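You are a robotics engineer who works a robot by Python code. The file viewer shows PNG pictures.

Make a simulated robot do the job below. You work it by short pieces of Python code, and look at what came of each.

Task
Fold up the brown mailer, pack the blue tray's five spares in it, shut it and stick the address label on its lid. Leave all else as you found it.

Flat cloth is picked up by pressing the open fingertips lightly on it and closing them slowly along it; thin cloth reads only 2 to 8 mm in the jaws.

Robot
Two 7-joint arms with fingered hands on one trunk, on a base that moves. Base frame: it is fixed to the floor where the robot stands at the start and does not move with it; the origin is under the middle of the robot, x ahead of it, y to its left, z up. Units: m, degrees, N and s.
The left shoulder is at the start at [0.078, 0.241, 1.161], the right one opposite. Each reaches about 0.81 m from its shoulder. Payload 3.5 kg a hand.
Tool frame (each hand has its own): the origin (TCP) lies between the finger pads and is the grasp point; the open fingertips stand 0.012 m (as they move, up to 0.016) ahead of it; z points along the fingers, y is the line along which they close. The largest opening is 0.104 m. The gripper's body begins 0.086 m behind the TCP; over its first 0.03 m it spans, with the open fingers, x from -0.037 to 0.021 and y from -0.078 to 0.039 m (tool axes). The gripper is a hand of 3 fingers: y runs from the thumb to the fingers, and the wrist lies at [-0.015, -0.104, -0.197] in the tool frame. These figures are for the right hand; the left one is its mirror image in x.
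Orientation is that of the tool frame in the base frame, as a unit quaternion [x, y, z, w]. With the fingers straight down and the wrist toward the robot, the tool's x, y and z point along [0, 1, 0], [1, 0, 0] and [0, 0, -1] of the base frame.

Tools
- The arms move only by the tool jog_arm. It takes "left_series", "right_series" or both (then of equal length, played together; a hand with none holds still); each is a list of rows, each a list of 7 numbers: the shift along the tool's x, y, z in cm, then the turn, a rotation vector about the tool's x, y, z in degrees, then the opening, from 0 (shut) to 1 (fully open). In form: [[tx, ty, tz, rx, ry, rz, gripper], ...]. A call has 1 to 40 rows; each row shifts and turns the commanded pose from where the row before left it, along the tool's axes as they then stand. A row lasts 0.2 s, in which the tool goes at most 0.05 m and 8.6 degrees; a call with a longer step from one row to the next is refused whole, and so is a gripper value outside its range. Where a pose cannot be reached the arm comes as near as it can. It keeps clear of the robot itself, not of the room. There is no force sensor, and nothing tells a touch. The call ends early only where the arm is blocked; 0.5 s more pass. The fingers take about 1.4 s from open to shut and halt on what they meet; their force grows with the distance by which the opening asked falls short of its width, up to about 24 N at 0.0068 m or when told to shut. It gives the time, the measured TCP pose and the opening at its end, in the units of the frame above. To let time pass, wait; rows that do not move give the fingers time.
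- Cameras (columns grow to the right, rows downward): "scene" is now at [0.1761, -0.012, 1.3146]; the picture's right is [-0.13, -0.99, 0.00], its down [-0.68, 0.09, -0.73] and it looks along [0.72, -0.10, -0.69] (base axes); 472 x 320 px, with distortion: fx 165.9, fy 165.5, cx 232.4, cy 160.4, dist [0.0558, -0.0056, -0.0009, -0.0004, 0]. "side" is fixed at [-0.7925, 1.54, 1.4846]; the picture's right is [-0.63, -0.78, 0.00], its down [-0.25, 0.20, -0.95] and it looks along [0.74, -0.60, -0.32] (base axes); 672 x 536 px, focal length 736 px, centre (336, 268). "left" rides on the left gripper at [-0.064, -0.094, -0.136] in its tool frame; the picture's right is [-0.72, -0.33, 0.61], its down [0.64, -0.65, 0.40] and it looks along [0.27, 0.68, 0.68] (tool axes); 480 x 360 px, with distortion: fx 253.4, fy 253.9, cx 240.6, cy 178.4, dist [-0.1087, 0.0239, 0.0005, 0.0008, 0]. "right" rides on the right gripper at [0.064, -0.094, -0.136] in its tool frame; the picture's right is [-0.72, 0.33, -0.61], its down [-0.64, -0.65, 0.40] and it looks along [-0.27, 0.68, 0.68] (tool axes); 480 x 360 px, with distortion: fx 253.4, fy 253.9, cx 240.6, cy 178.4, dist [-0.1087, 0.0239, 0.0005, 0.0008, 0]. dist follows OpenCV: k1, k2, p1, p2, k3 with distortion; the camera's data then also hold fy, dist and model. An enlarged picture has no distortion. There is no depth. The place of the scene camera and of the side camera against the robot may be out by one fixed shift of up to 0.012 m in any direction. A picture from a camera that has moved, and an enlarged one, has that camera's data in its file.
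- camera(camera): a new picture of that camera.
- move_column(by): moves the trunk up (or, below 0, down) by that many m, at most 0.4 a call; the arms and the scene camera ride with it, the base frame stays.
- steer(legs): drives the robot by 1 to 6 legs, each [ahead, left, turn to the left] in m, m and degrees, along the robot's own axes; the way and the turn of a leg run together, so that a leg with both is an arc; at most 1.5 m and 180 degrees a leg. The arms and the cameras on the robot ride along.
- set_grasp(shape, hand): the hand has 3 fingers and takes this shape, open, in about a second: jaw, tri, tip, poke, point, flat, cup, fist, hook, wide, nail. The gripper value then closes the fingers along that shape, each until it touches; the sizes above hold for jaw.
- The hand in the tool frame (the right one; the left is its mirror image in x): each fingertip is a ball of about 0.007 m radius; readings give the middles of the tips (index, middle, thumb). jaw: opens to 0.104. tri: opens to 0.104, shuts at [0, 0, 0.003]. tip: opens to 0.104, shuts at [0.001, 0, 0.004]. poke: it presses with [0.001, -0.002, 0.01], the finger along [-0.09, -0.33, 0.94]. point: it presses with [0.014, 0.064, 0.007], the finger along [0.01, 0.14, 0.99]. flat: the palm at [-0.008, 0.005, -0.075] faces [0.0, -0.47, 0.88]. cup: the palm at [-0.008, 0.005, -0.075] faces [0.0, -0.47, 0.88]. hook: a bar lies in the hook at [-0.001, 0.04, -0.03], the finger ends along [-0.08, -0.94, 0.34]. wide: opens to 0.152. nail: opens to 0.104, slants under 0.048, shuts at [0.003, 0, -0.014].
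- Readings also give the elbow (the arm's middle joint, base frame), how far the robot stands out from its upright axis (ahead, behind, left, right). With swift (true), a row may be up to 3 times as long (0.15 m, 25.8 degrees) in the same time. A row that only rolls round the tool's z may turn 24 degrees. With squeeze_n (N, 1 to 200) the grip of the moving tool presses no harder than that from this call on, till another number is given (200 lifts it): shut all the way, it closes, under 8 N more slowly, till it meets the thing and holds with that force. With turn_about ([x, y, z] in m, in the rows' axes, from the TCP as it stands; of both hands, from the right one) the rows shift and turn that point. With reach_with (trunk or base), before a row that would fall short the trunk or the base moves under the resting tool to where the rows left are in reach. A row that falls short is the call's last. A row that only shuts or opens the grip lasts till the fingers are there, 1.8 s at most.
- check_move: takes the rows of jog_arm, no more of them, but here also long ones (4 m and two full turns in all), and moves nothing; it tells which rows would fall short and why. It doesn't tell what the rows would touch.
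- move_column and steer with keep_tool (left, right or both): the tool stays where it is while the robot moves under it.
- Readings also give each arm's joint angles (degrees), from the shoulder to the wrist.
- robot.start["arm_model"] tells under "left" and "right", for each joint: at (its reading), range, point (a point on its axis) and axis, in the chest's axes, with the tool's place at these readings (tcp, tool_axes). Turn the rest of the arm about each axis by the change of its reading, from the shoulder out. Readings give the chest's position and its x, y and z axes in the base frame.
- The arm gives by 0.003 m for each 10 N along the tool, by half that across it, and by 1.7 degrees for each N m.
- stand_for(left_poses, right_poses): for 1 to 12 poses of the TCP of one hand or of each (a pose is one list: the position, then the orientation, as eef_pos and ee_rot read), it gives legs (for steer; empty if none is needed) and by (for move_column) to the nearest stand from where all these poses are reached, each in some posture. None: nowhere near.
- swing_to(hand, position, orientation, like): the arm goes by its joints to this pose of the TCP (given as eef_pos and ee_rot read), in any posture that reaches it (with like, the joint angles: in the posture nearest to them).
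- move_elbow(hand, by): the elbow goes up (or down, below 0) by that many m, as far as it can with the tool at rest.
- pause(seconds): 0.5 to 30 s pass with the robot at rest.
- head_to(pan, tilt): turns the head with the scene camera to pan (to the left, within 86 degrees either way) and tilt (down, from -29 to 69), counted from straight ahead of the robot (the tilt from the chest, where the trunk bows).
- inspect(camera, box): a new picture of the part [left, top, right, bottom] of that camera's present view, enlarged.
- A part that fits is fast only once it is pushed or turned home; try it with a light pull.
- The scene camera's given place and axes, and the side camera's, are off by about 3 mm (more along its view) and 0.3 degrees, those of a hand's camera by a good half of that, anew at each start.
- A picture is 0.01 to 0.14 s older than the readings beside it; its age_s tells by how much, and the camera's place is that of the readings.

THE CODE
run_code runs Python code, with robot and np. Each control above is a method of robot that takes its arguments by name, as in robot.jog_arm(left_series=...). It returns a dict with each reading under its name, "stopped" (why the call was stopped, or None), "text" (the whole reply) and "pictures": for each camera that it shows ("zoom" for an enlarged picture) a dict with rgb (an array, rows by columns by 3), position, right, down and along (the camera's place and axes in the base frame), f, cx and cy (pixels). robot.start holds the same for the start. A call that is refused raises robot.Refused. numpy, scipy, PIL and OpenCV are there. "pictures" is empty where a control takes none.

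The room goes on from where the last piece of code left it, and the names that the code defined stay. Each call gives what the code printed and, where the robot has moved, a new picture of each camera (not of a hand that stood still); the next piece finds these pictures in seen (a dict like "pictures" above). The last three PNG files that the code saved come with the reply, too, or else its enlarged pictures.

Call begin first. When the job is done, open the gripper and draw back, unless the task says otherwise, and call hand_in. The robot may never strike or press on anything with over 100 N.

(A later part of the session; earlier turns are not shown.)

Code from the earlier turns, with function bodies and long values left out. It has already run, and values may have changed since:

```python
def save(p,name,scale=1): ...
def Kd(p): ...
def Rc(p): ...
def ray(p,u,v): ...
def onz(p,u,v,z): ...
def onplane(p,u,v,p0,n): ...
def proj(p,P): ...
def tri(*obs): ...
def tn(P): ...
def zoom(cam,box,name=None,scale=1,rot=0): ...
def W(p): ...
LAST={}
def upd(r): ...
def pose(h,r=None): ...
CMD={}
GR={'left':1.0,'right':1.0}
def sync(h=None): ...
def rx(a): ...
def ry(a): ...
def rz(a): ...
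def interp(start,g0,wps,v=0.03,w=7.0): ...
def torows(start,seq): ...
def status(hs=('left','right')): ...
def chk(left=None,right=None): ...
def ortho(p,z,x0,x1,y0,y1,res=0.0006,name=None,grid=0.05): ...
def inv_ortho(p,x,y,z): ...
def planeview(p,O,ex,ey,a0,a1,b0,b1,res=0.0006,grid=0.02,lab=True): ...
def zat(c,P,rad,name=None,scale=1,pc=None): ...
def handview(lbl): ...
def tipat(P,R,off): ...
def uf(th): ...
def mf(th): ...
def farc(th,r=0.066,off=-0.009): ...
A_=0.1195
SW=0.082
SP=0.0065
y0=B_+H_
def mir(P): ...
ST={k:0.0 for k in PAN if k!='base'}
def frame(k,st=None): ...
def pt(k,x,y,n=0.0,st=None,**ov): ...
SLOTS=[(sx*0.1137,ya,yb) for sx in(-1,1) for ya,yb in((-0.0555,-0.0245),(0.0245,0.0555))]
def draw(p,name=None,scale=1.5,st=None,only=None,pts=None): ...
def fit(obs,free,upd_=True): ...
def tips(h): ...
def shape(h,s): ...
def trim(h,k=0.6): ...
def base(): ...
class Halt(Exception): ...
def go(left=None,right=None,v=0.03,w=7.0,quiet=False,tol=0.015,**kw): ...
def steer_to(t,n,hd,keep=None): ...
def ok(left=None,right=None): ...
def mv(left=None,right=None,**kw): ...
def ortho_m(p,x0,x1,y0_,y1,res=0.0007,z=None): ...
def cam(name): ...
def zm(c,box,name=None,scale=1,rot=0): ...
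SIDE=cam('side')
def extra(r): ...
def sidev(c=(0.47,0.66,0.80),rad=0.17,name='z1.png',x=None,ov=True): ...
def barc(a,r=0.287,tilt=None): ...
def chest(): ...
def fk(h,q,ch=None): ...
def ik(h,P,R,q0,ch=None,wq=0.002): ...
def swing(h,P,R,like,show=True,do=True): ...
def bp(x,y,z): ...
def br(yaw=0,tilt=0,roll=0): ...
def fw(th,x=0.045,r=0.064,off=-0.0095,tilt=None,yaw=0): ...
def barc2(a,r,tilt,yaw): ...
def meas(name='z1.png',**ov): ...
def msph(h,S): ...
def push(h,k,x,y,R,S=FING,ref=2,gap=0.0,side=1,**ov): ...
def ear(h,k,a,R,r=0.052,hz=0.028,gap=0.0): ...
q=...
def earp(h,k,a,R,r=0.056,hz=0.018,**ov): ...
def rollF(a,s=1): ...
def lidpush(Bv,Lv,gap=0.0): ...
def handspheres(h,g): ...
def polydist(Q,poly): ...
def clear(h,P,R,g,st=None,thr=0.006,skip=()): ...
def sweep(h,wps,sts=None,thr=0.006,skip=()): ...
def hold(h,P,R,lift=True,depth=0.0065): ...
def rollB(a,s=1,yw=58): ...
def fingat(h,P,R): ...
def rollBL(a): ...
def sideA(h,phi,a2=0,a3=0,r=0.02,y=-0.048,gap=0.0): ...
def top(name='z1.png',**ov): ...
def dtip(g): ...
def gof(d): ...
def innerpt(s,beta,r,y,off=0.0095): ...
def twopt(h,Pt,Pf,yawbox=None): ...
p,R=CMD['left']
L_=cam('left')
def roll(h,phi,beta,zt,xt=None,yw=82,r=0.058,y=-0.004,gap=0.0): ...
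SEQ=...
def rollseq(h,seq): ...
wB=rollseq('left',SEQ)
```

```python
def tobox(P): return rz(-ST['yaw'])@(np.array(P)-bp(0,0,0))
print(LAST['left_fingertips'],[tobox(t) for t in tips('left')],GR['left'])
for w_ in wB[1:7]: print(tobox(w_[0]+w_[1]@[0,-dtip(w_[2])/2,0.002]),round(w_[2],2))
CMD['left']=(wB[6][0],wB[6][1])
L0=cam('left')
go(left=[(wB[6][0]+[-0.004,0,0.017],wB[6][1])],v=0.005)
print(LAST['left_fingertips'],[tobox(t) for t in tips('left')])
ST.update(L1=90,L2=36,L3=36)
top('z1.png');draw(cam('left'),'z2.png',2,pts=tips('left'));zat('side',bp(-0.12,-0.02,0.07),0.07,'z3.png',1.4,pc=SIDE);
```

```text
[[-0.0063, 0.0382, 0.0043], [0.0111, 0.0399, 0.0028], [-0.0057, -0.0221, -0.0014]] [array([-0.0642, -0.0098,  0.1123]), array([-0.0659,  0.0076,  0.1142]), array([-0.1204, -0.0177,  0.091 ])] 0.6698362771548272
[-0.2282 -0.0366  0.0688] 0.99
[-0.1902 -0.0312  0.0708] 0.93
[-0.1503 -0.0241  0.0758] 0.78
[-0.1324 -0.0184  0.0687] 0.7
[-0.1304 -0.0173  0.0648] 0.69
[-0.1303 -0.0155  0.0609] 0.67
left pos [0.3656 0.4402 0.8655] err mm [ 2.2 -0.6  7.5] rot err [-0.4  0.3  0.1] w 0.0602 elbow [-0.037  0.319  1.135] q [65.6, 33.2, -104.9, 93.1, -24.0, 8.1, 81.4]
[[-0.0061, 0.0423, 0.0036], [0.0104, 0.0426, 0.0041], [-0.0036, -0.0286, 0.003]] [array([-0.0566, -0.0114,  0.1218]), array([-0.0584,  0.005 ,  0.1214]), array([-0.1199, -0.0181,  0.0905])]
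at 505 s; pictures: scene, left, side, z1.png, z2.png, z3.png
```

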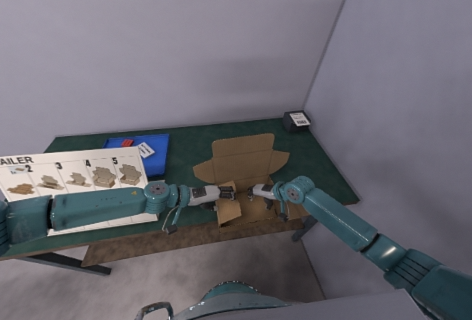

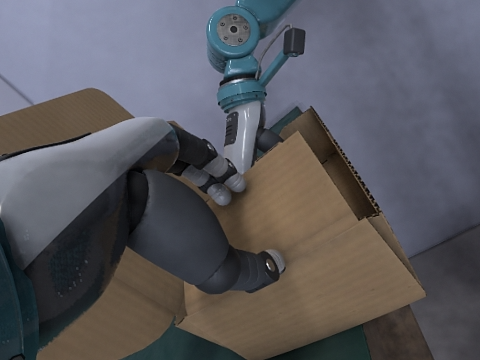

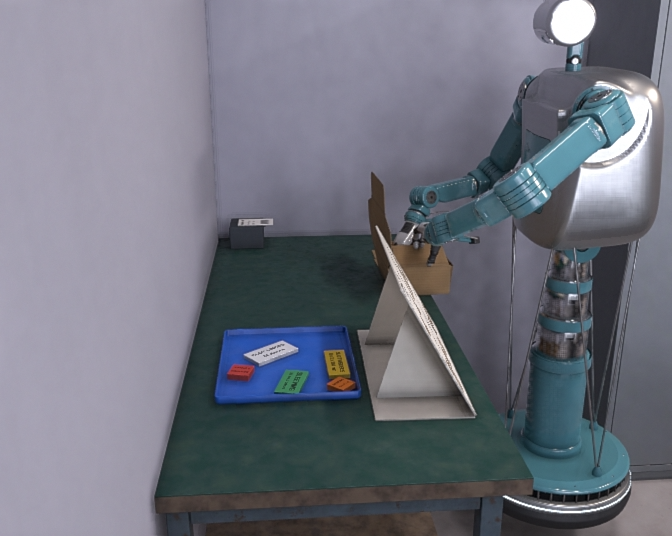

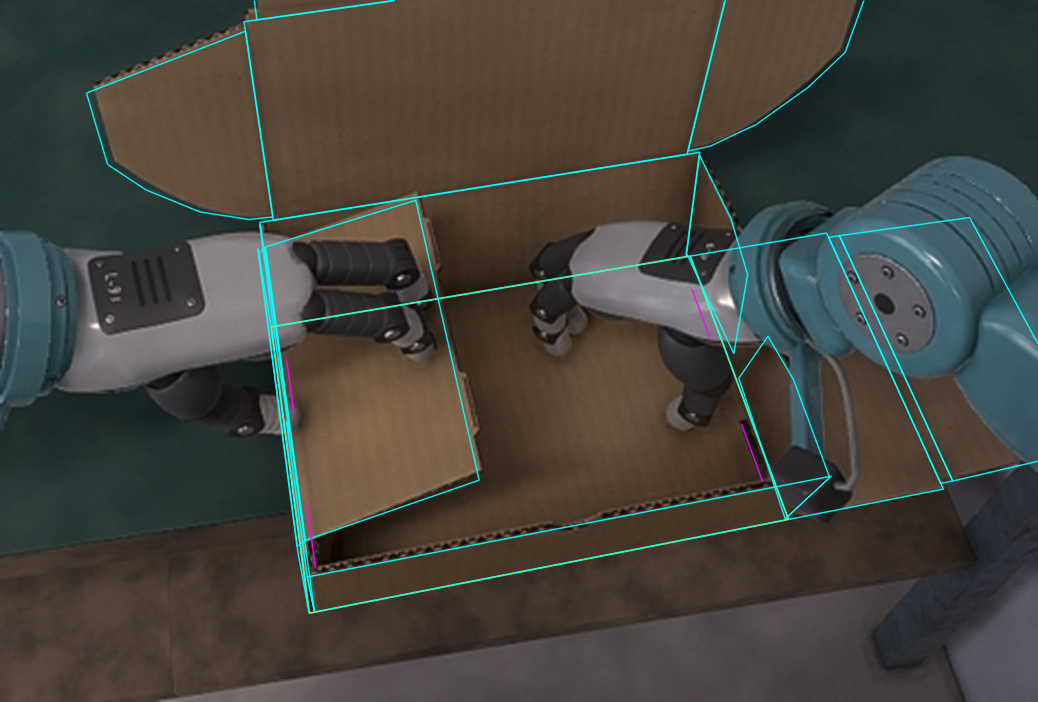

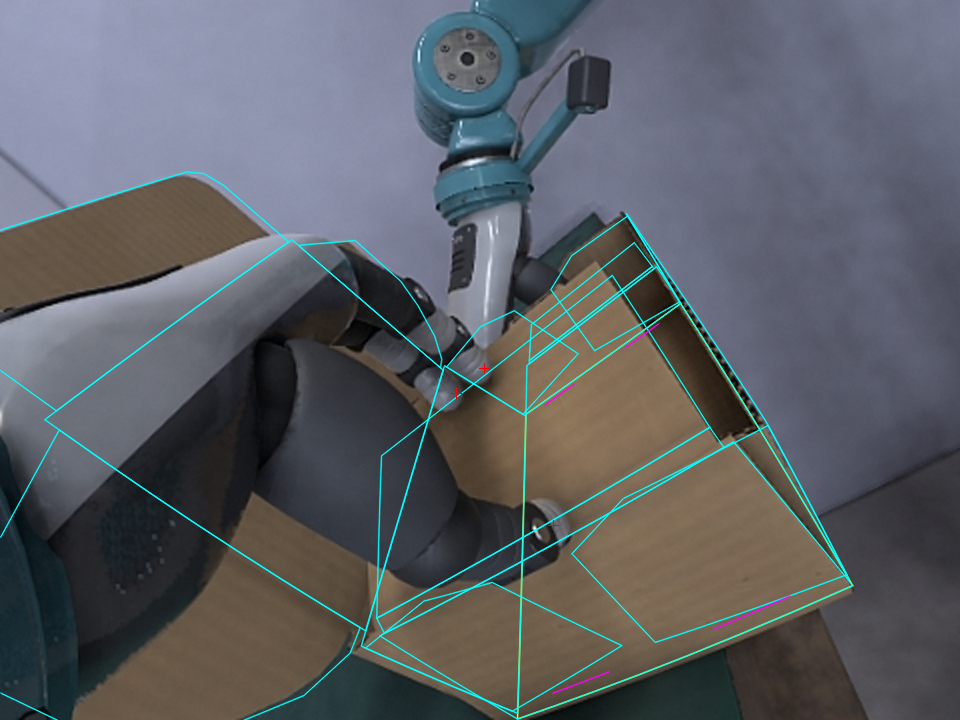

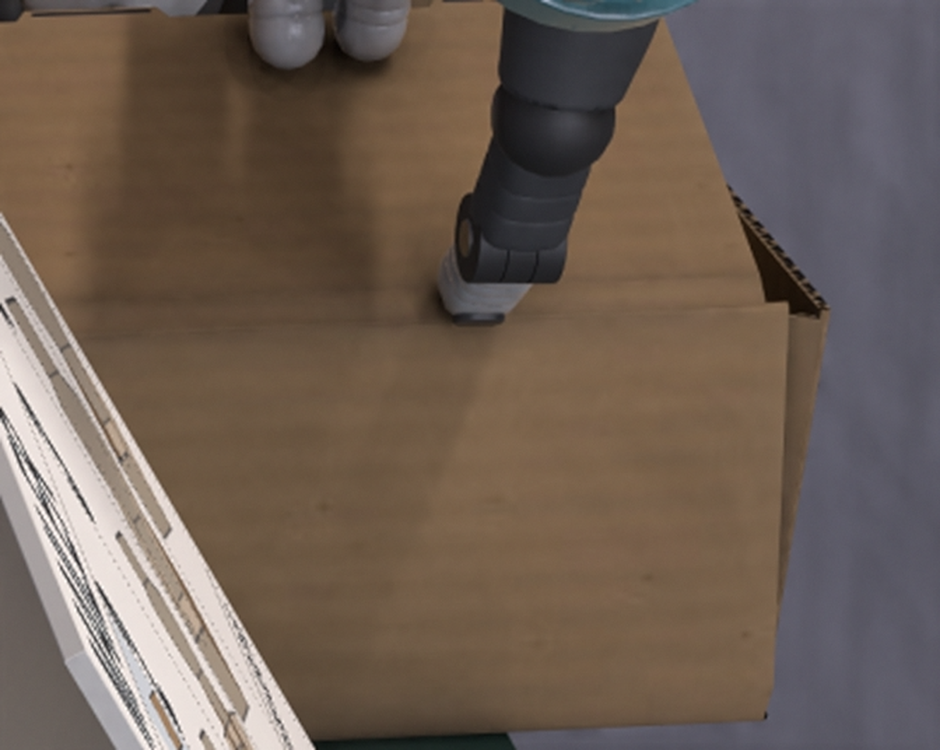

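```python
w=[roll('left',90,70,0.097,0.128,82,r=0.062),roll('left',90,70,0.097,0.146,82,r=0.060)]
go(left=w[:1],v=0.005,w=3);go(left=w[1:],v=0.005,w=3)
print([tobox(t) for t in tips('left')])
go(left=[roll('left',90,80,0.075,0.144,82),roll('left',90,90,0.06,0.142,82)],v=0.005,w=3)
print([tobox(t) for t in tips('left')])
go(left=[roll('left',90,95,0.058,0.131,82)],v=0.004,w=3)
print([tobox(t) for t in tips('left')])
ST.update(L1=90,L2=47,L3=47)
top('z1.png');draw(cam('left'),'z2.png',2,pts=tips('left'));
```

```text
left pos [0.3684 0.4409 0.8719] err mm [ 1.4 -0.3  1.6] rot err [ 0.1 -0.1  0.2] w 0.0546 elbow [-0.005  0.357  1.193] q [81.8, 26.4, -122.0, 96.6, -18.7, -0.3, 89.8]
left pos [0.3584 0.4386 0.8716] err mm [ 1.1 -1.   1.5] rot err [-0.2  0.2  0.2] w 0.0746 elbow [0.004 0.371 1.217] q [87.3, 24.4, -127.9, 98.0, -15.9, -1.5, 92.1]
[array([-0.0551, -0.012 ,  0.1196]), array([-0.0612,  0.005 ,  0.119 ]), array([-0.1459, -0.0183,  0.099 ])]
left pos [0.363  0.4393 0.8429] err mm [ 1.3 -0.4  1.9] rot err [ 0.3 -0.2 -0. ] w 0.0806 elbow [-0.028  0.323  1.132] q [65.6, 31.1, -107.6, 90.3, -23.7, 7.2, 80.7]
[array([-0.054 , -0.0116,  0.0982]), array([-0.0552,  0.0051,  0.0991]), array([-0.1414, -0.0169,  0.0606])]
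left pos [0.3645 0.4394 0.8389] err mm [-3.  -1.2  1.5] rot err [-0.1  0.1  0.1] w 0.0548 elbow [-0.019  0.321  1.128] q [64.2, 30.4, -106.5, 88.9, -23.8, 7.8, 80.1]
[array([-0.0651, -0.0133,  0.0891]), array([-0.0657,  0.0045,  0.0917]), array([-0.1267, -0.0161,  0.062 ])]
at 510 s; pictures: scene, left, side, z1.png, z2.png
```

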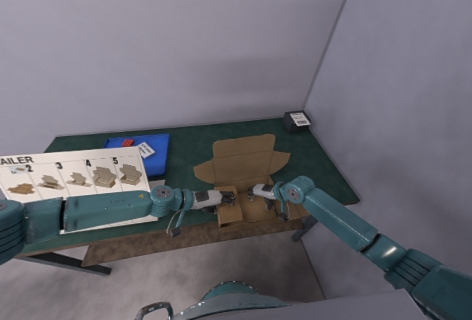

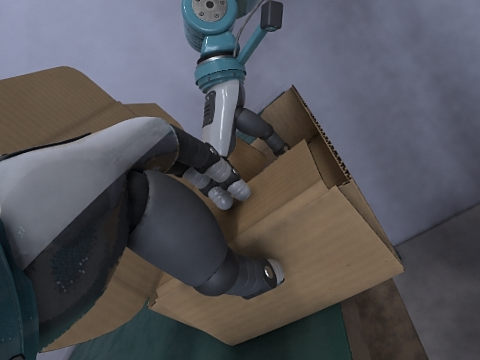

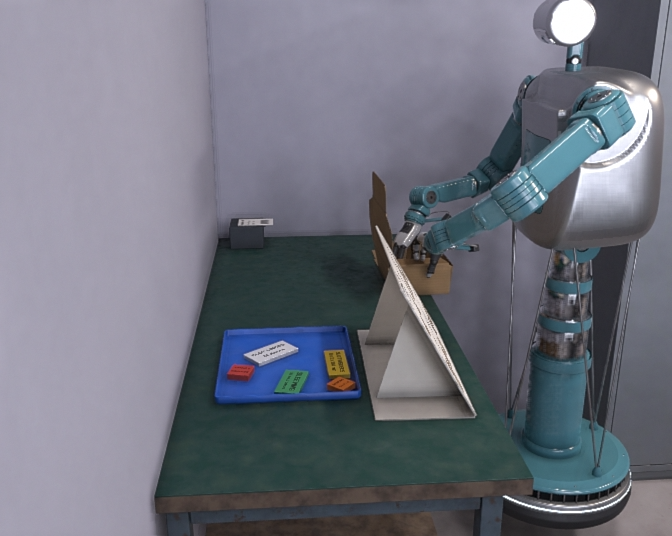

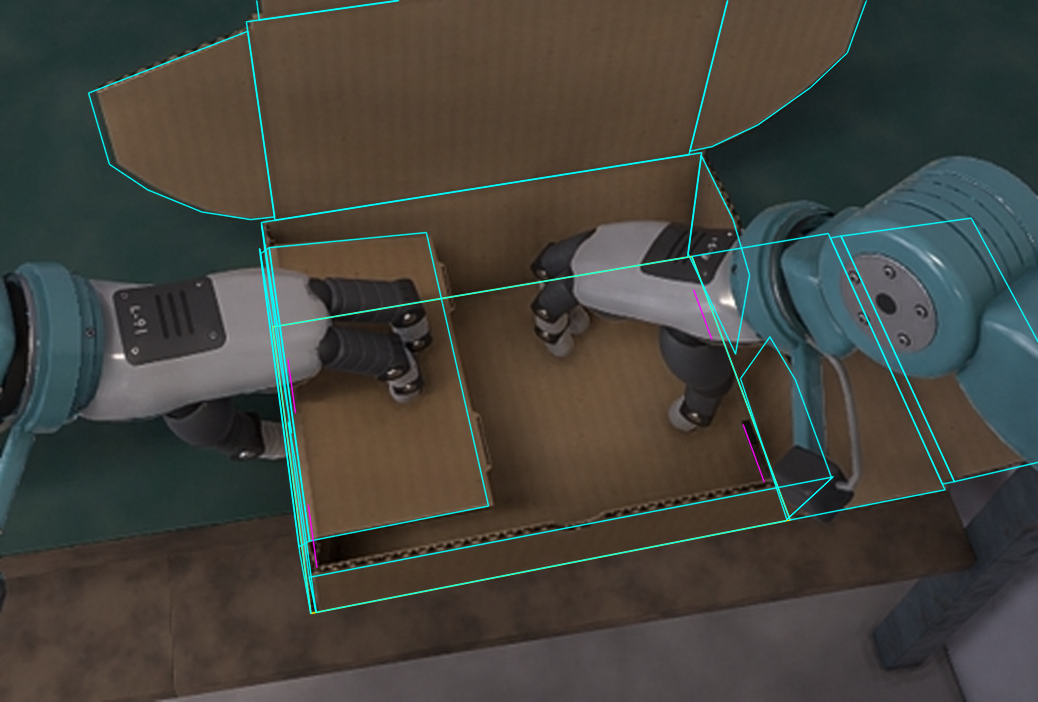

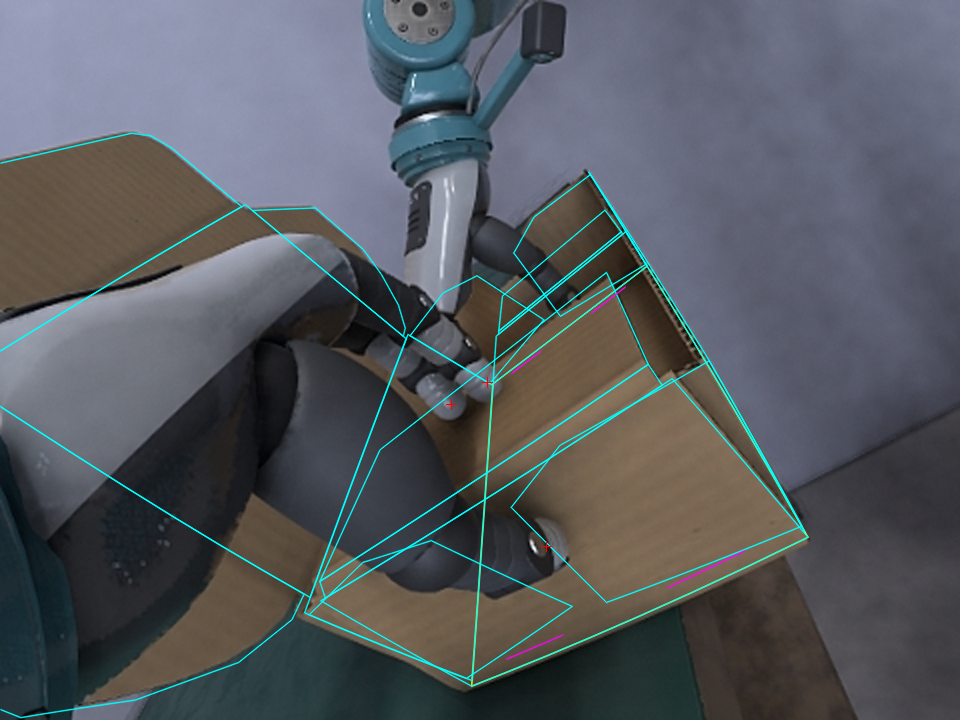

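```python
for q in [(90,110,0.055,0.132,84,0),(90,125,0.05,0.132,85,0),(90,140,0.043,0.132,86,0),(90,152,0.038,0.131,87,0)]:
    go(left=rollseq('left',[q]),v=0.004,w=3,quiet=True)
    print(q[1],round(GR['left'],2),LAST['left_width'],np.round((pose('left')[0]-CMD['left'][0])*1000,1),[np.round(tobox(t),3) for t in tips('left')])
ST.update(L2=78,L3=78)
top('z1.png');draw(cam('right'),'z2.png',2,pts=tips('left'));
```

```text
110 0.63 0.0636 [ 1.6 -1.7  3.3] [array([-0.055, -0.013,  0.078]), array([-0.055,  0.004,  0.081]), array([-0.13 , -0.015,  0.057])]
125 0.57 0.0601 [ 2.7 -1.5  5.8] [array([-0.057, -0.013,  0.067]), array([-0.057,  0.004,  0.068]), array([-0.128, -0.014,  0.055])]
140 0.48 0.06 [ 5.6  0.5 12.6] [array([-0.057, -0.01 ,  0.061]), array([-0.055,  0.007,  0.062]), array([-0.129, -0.01 ,  0.054])]
HALT None []
left pos [0.3666 0.4436 0.818 ] err mm [ 9.2 -0.5 17.2] rot err [ 0.6 -3.1 -0.3] w 0.0612 elbow [0.076 0.386 1.221] q [88.1, 9.5, -137.4, 83.9, -13.4, 4.0, 95.9]
Traceback (most recent call last):
  File "code91", line 3, in <module>
    go(left=rollseq('left',[q]),v=0.004,w=3,quiet=True)
    ~~^^^^^^^^^^^^^^^^^^^^^^^^^^^^^^^^^^^^^^^^^^^^^^^^^
  File "code35", line 19, in go
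    raise Halt()
Halt
at 515 s; pictures: scene, left, side
```

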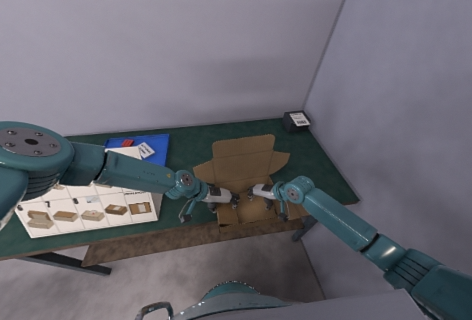

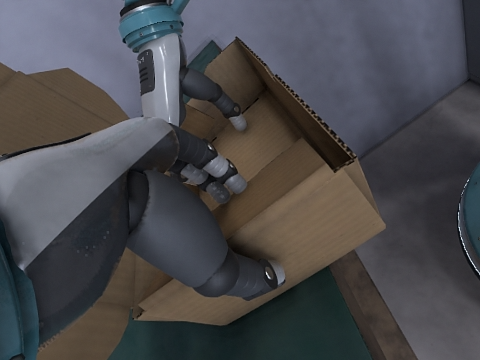

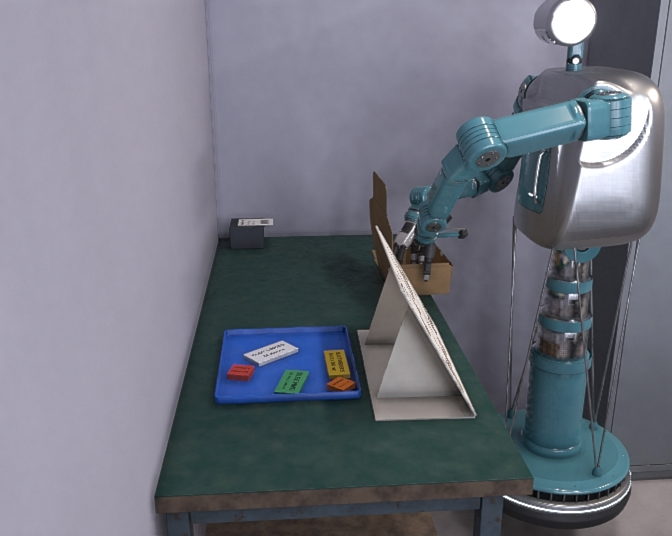

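```python
print([np.round(tobox(t),3) for t in tips('left')])
w_=rollseq('left',[q])[0];CMD['left']=(w_[0],w_[1])
Rj=cam('right')
w_=roll('left',90,124,0.055,0.132,85)
go(left=[(w_[0]+[0,0,0.003],w_[1],0.6)],v=0.004,w=3,tol=0.03)
print([np.round(tobox(t),3) for t in tips('left')])
ST.update(L2=62,L3=62)
top('z1.png');zoom('right',[90,0,290,100],'z2.png',2);zat('side',bp(-0.12,-0.02,0.06),0.07,'z3.png',1.4,pc=SIDE);
```

```text
[array([-0.055, -0.012,  0.057]), array([-0.053,  0.005,  0.059]), array([-0.129, -0.011,  0.053])]
left pos [0.3651 0.4419 0.8238] err mm [-0.3 -0.9 -0.2] rot err [-0.1 -0.1 -0.1] w 0.064 elbow [0.065 0.382 1.215] q [87.8, 12.3, -135.7, 86.9, -13.3, 1.6, 95.3]
[array([-0.057, -0.012,  0.064]), array([-0.055,  0.006,  0.065]), array([-0.131, -0.012,  0.058])]
at 516 s; pictures: scene, left, side, z1.png, z2.png, z3.png
```

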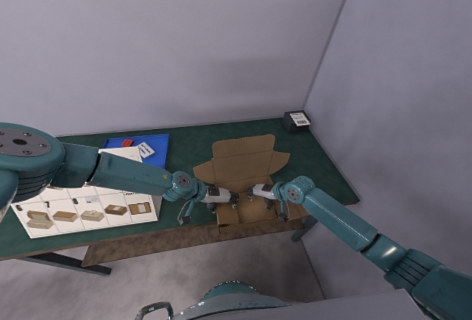

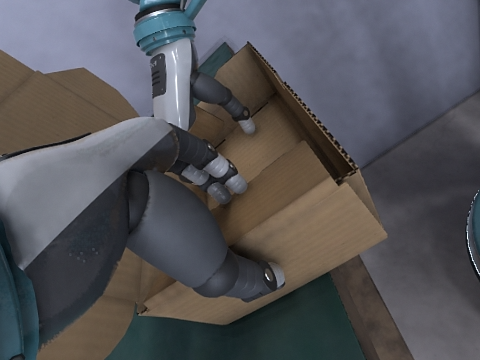

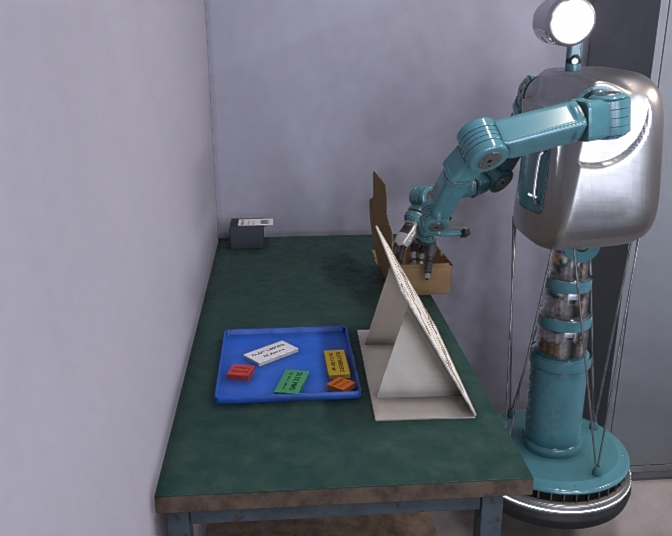

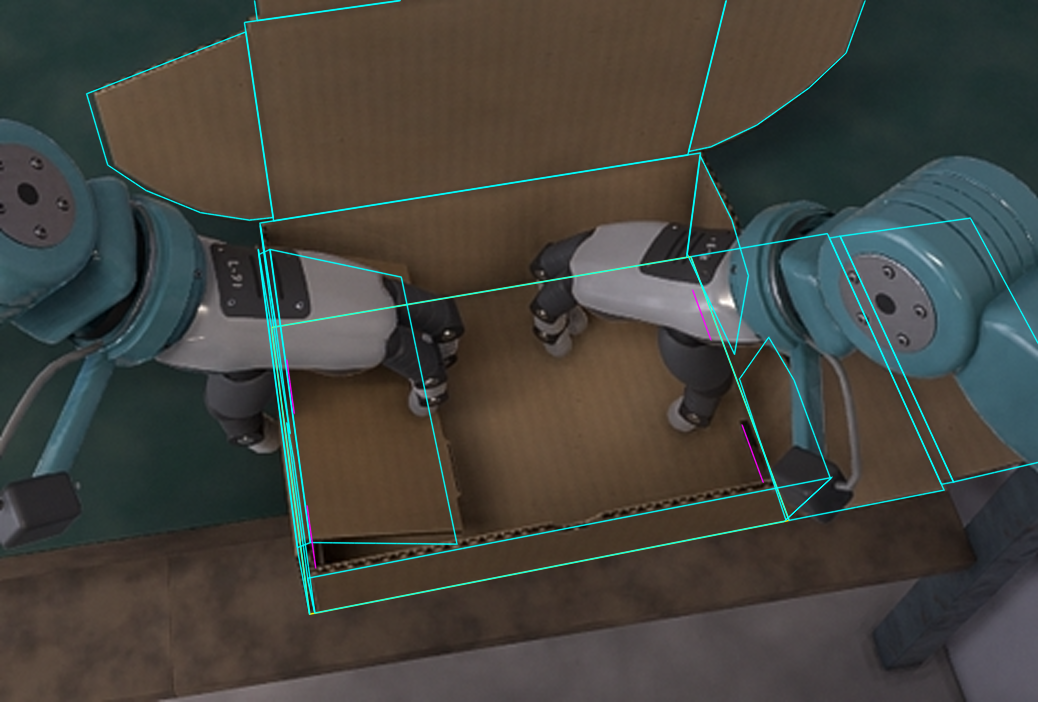

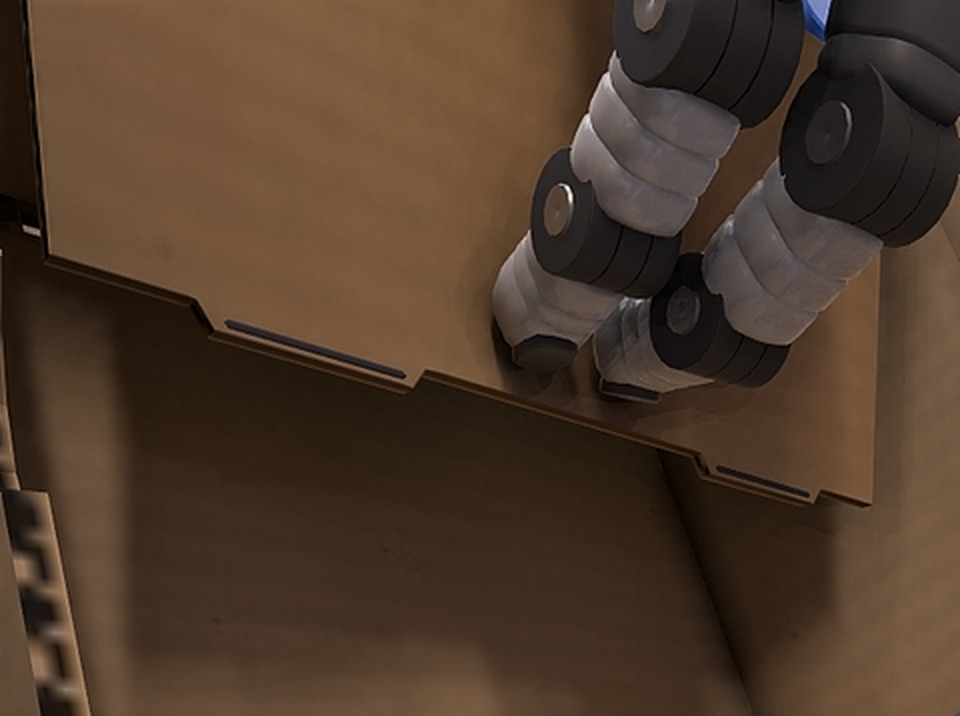

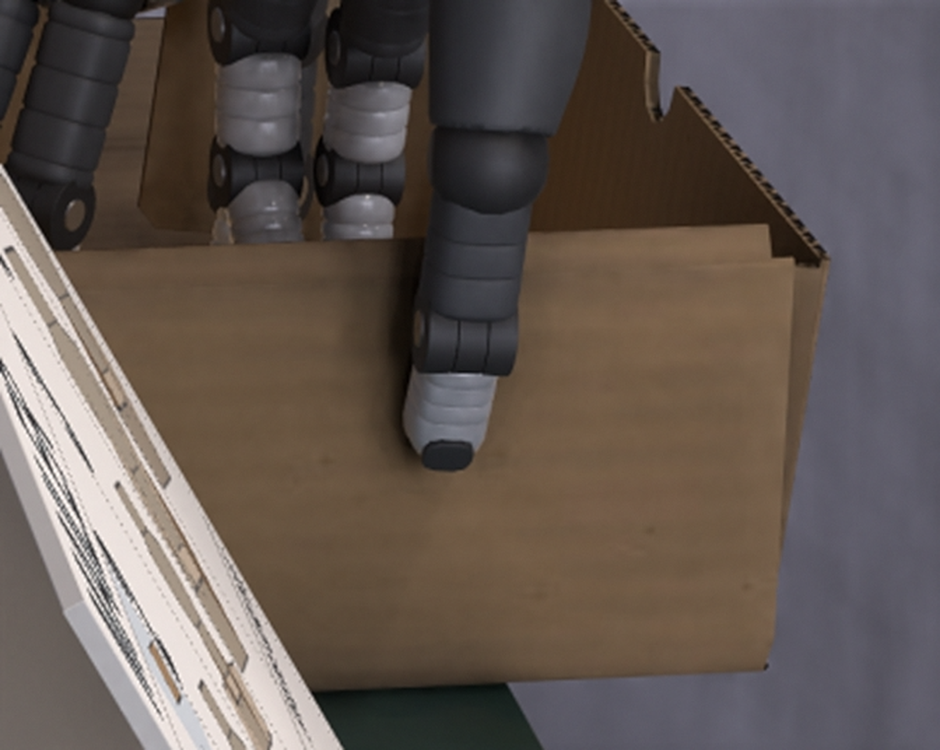

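```python
w_=roll('left',90,92,0.066,0.134,84,r=0.06,y=-0.008)
go(left=[w_],v=0.004,w=3,tol=0.03);print([np.round(tobox(t),3) for t in tips('left')])
ST.update(L2=40,L3=52,B=78,L=9)
p,R=CMD['right']
Rb=br(62,0,6)
def flap(Bv,Lv,gap=0.0): return push('right','LR',0.16,y0+0.085,Rb,gap=gap,B=Bv,L=Lv)
P0,_=flap(78,9,0.012)
wr=[(p+[0,0,0.02],R,None,0.007),(bp(0.06,0.0,0.12),br(50)),(bp(0.26,-0.02,0.16),Rb,1.0),(P0+[0.055,0,0],Rb),(P0,Rb)]
wf=[flap(82,9),flap(87,10),flap(92,11),flap(93,16)]
sweep('right',wr,thr=0.01);sweep('right',wf,[dict(B=82),dict(B=87,L=10),dict(B=92,L=11),dict(B=93,L=16)],thr=0.01)
print(clear('left',*CMD['left'],0.7,dict(ST,B=92,L=15),thr=0.02));ok(right=wr+wf)
```

```text
left pos [0.3677 0.4376 0.8429] err mm [ 0.6 -0.2 -0.1] rot err [ 0.  -0.1 -0.2] w 0.0709 elbow [-0.011  0.342  1.154] q [72.3, 27.6, -114.9, 90.1, -21.2, 6.2, 83.4]
[array([-0.054, -0.016,  0.095]), array([-0.054,  0.002,  0.095]), array([-0.132, -0.017,  0.067])]
sweep right {'base': (3.2, 'md0', 0), 'table': (6.7, 'md0', 0), 'LR': (7.9, 'ix2', 50)}
{'B': 82} {'LR': (-8.6, 'ix0')}
{'B': 87, 'L': 10} {'LR': (-9.0, 'ix0')}
{'B': 92, 'L': 11} {'LR': (-8.2, 'ix0')}
{'B': 93, 'L': 16} {'LR': (-8.2, 'ix0')}
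{'FL': (np.float64(7.9), 'th0'), 'BL': (np.float64(16.8), 'th0'), 'LL': (np.float64(17.7), 'cuff'), 'L1': (np.float64(5.4), 'th0'), 'L2': (np.float64(10.8), 'th0'), 'L3': (np.float64(-1.0), 'md0')}
at 518 s; pictures: scene, left, side
```

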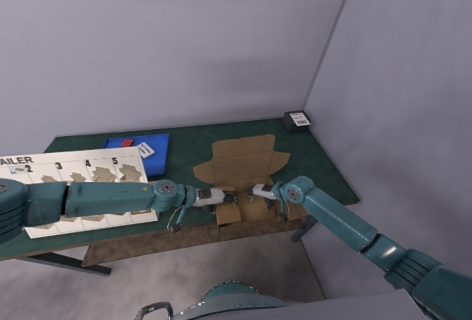

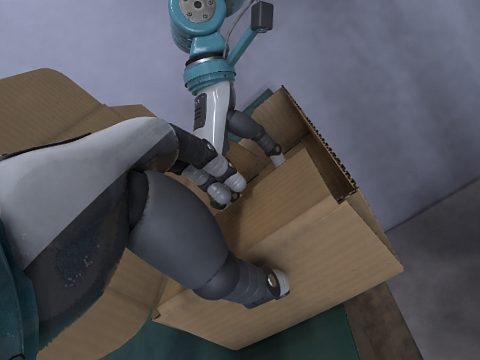

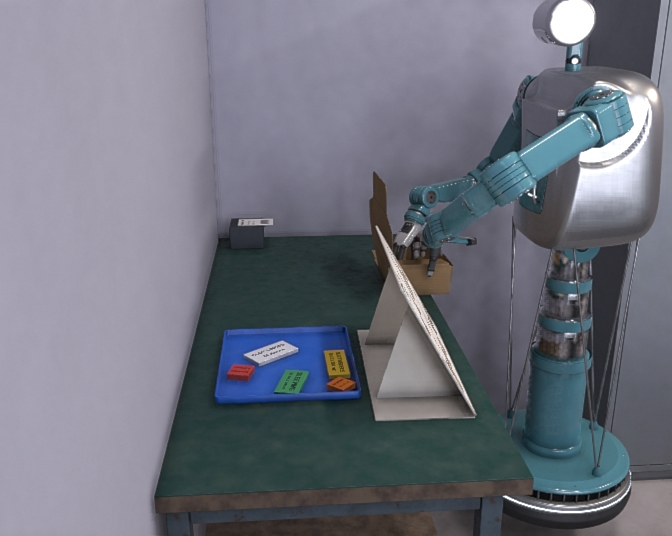

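```python
mv(right=wr,v=0.02);trim('right')
mv(right=wf,v=0.005)
z=meas('z1.png',B=92,L=14)
mv(right=[flap(90,9),flap(86,9,0.005)],v=0.004)
z=meas('z2.png',B=90,L=10);top('z3.png',B=90,L=10);
```

```text
right pos [0.6678 0.5633 0.9272] err mm [ 0.4 -1.4 -0.5] rot err [-0.2 -0.2  0.1] w 0.0978 elbow [0.769 0.27  1.11 ] q [47.5, 39.0, -27.2, 64.1, 81.3, -83.1, -60.4]
right pos [0.6706 0.4955 0.9304] err mm [ 0.   0.8 -1.2] rot err [-0.1 -0.2 -0.1] w 0.0964 elbow [0.812 0.206 1.099] q [31.5, 49.2, -20.9, 86.6, 85.9, -80.3, -51.9]
right pos [0.6687 0.5318 0.9304] err mm [-0.2  0.1 -2.2] rot err [ 0.  -0.1 -0.1] w 0.0979 elbow [0.787 0.24  1.102] q [40.3, 43.8, -24.2, 75.7, 83.4, -82.6, -55.5]
at 532 s; pictures: scene, right, side, z1.png, z2.png, z3.png
```

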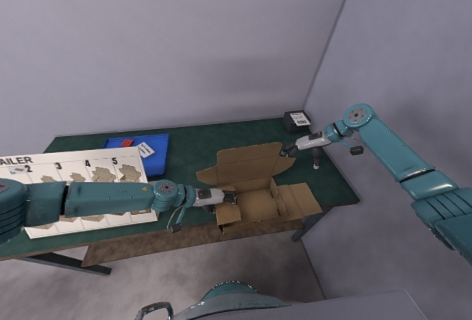

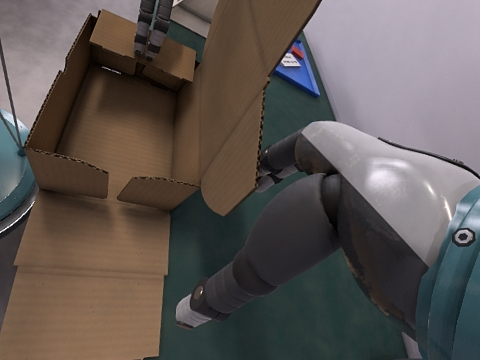

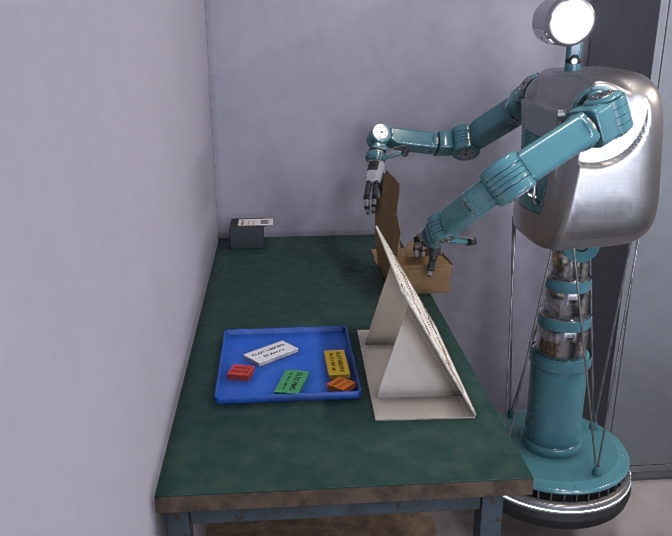

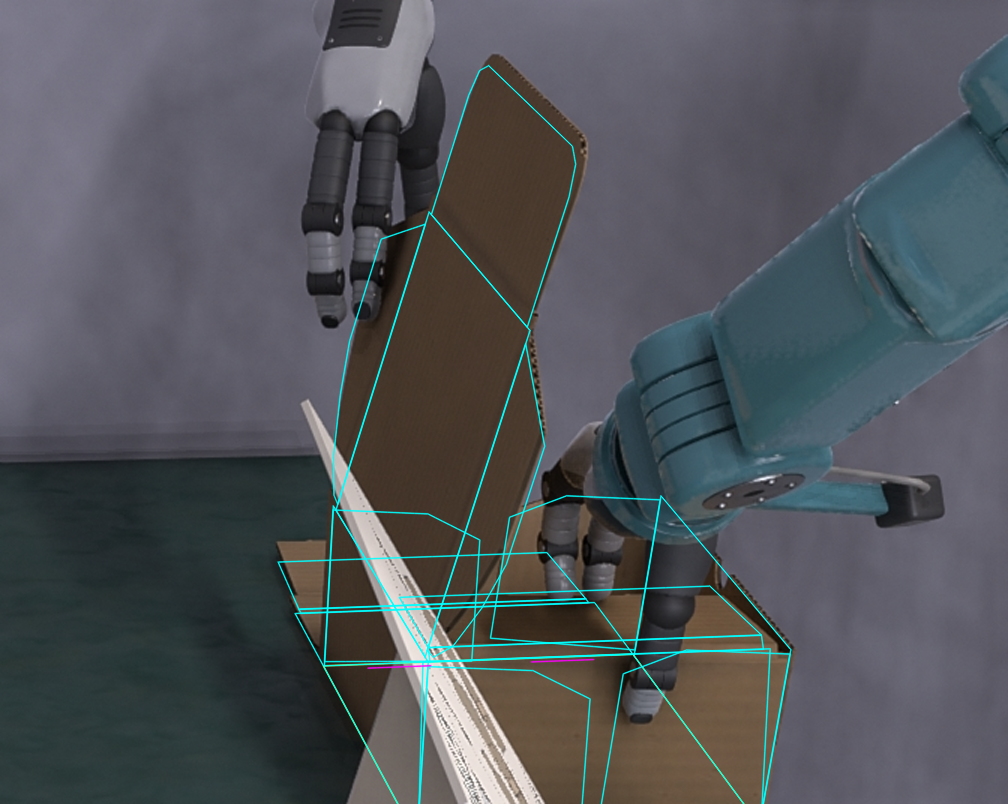

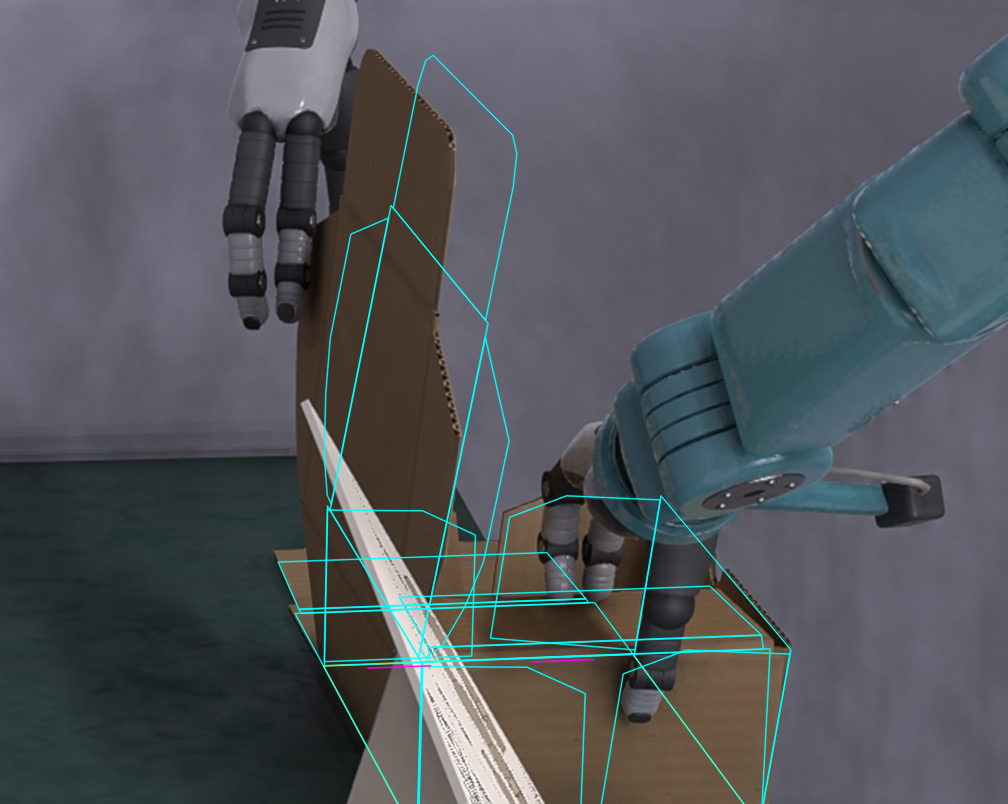

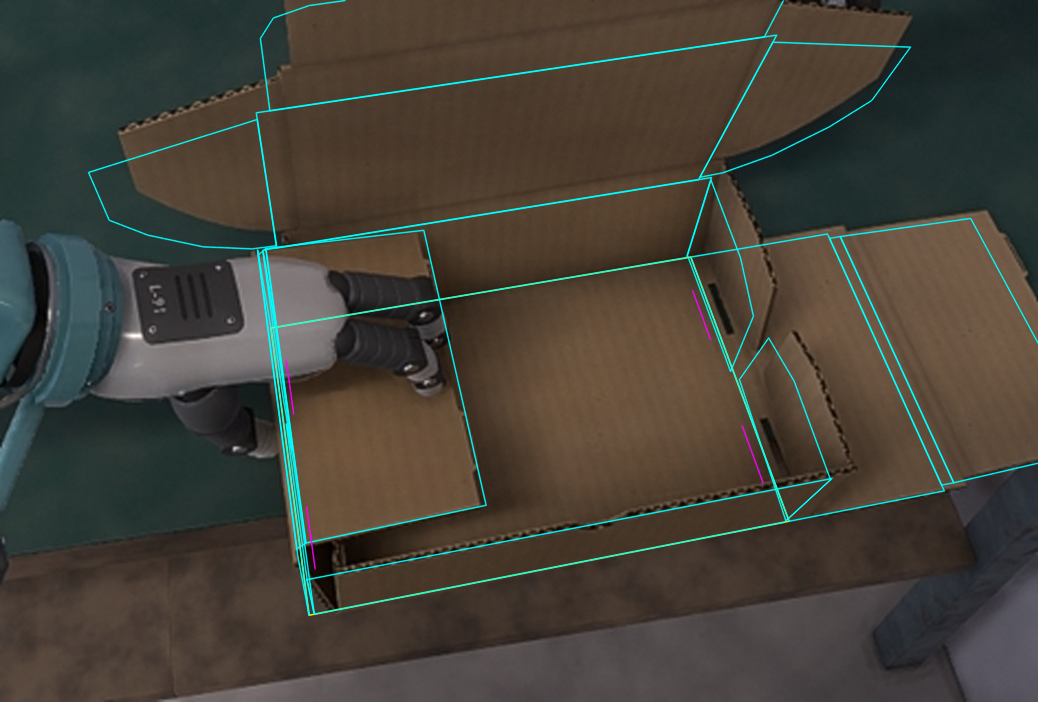

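```python
p,R=CMD['right']
mv(right=[(p+[0.055,0,0],R),(bp(0.27,-0.04,0.17),br(70,0,-8))],v=0.015,quiet=True);trim('right')
ST.update(x=0.473,y=0.4565,B=82,L=9,L1=81,L2=45,L3=55,F=85)
zs=top('z1.png');R_=cam('right');draw(R_,'z2.png',2);
```

```text
at 537 s; pictures: scene, right, side, z1.png, z2.png
```

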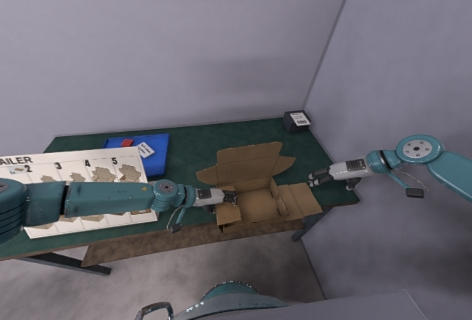

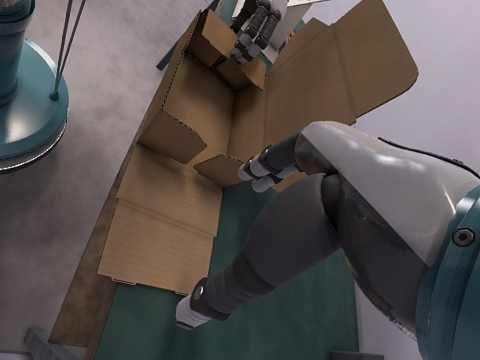

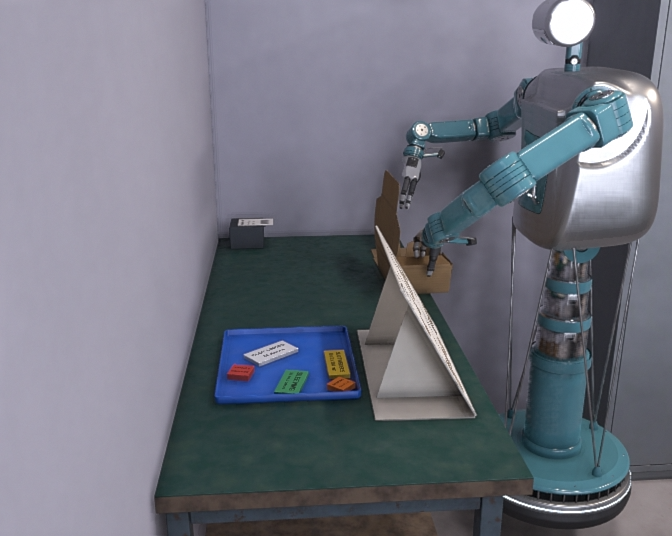

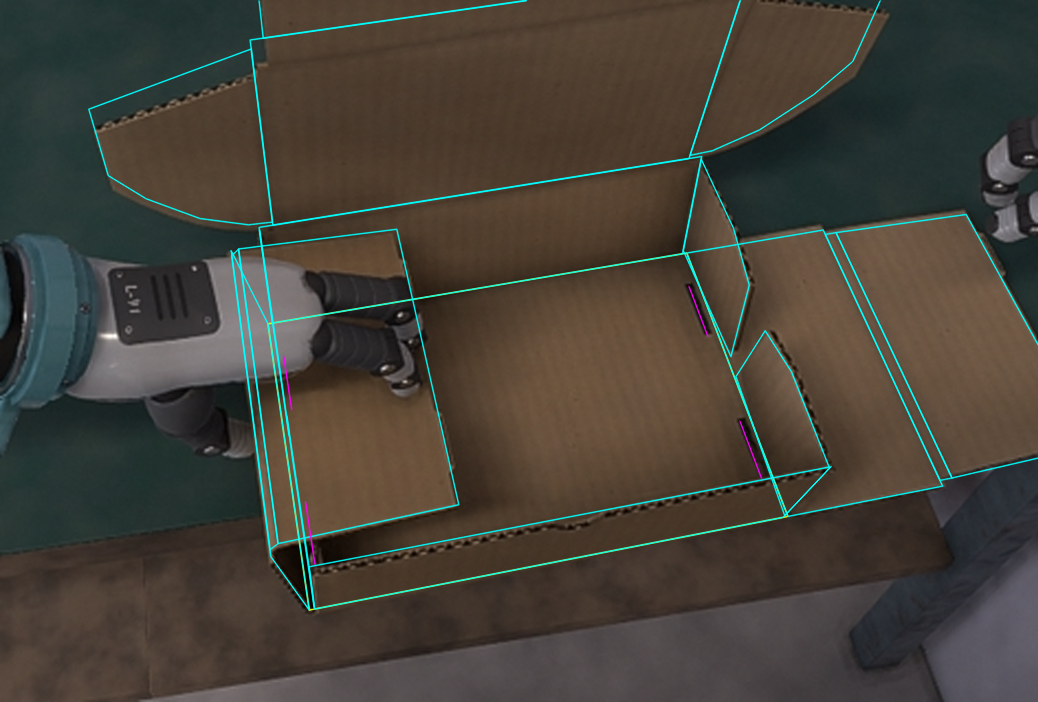

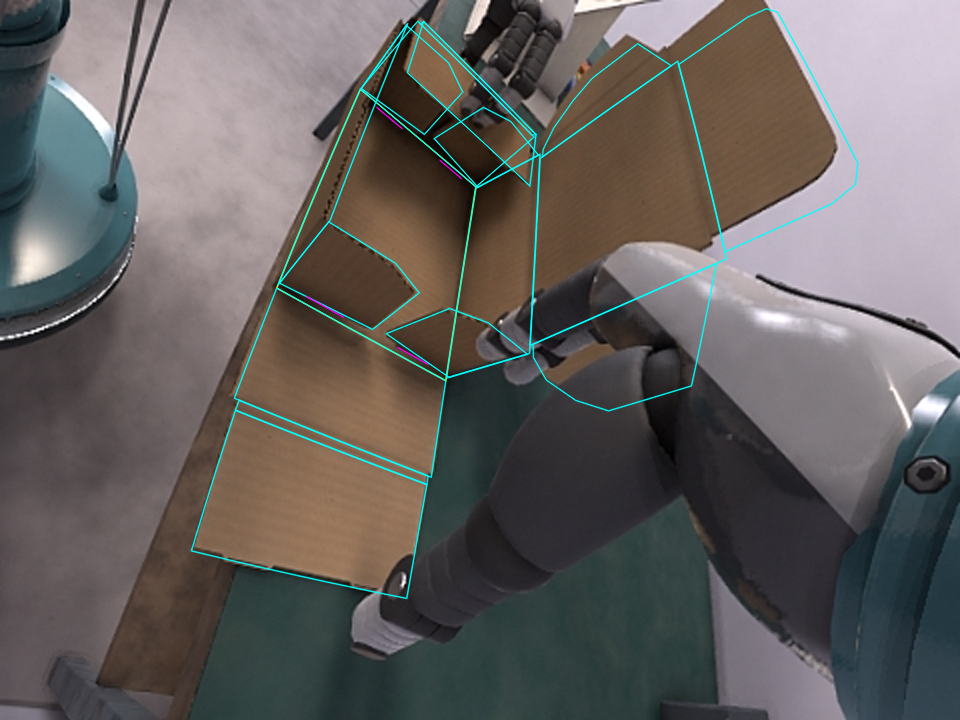

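```python
import inspect
top('z1.png');meas('z2.png')
a=cam('left');b=cam('right')
im=np.hstack([draw(a,None,1.5),draw(b,None,1.5)]);save(im,'z3.png')
status()
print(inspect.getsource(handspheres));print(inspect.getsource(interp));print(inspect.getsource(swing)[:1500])
print(SLOTS)
```

```text
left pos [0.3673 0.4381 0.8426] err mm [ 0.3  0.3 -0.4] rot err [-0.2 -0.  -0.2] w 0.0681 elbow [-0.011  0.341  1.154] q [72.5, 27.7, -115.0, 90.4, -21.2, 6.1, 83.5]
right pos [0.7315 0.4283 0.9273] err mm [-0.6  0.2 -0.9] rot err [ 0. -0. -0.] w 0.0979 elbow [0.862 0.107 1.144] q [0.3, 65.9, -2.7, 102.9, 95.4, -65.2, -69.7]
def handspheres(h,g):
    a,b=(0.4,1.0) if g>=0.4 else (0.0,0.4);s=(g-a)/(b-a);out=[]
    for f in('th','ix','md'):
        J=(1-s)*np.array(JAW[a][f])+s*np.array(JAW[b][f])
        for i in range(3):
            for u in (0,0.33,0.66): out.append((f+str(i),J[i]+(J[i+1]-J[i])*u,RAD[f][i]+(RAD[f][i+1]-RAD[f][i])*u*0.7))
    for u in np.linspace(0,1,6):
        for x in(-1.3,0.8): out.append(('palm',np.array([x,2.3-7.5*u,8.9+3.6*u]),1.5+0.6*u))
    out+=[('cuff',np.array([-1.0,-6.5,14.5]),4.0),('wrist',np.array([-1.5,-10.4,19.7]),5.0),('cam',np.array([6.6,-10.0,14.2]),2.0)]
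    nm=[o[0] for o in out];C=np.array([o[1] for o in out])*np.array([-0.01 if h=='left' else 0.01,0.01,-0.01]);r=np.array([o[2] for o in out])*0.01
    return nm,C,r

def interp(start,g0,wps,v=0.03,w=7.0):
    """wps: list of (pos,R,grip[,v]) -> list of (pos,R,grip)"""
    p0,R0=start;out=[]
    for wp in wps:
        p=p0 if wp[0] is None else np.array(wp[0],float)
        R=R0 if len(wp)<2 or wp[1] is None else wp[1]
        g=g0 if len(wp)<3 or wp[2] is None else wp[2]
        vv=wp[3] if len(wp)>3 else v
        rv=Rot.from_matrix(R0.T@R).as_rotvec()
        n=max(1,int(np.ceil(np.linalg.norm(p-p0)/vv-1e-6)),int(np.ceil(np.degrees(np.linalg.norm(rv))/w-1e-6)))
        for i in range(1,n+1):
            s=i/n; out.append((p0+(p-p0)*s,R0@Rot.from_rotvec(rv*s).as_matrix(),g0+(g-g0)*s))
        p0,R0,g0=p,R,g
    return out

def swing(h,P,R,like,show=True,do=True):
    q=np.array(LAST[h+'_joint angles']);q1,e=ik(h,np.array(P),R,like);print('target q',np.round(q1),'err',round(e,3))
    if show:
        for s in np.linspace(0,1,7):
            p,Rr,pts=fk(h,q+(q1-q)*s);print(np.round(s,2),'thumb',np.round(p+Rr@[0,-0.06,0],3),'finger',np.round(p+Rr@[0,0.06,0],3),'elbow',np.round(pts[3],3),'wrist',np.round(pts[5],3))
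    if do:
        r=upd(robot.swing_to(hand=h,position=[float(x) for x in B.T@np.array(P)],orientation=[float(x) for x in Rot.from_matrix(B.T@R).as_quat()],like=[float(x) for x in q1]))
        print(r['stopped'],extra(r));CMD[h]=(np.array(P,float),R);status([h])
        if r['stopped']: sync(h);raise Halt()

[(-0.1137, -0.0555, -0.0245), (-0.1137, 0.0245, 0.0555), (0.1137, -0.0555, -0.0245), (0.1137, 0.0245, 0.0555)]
at 541 s; pictures: z1.png, z2.png, z3.png
```

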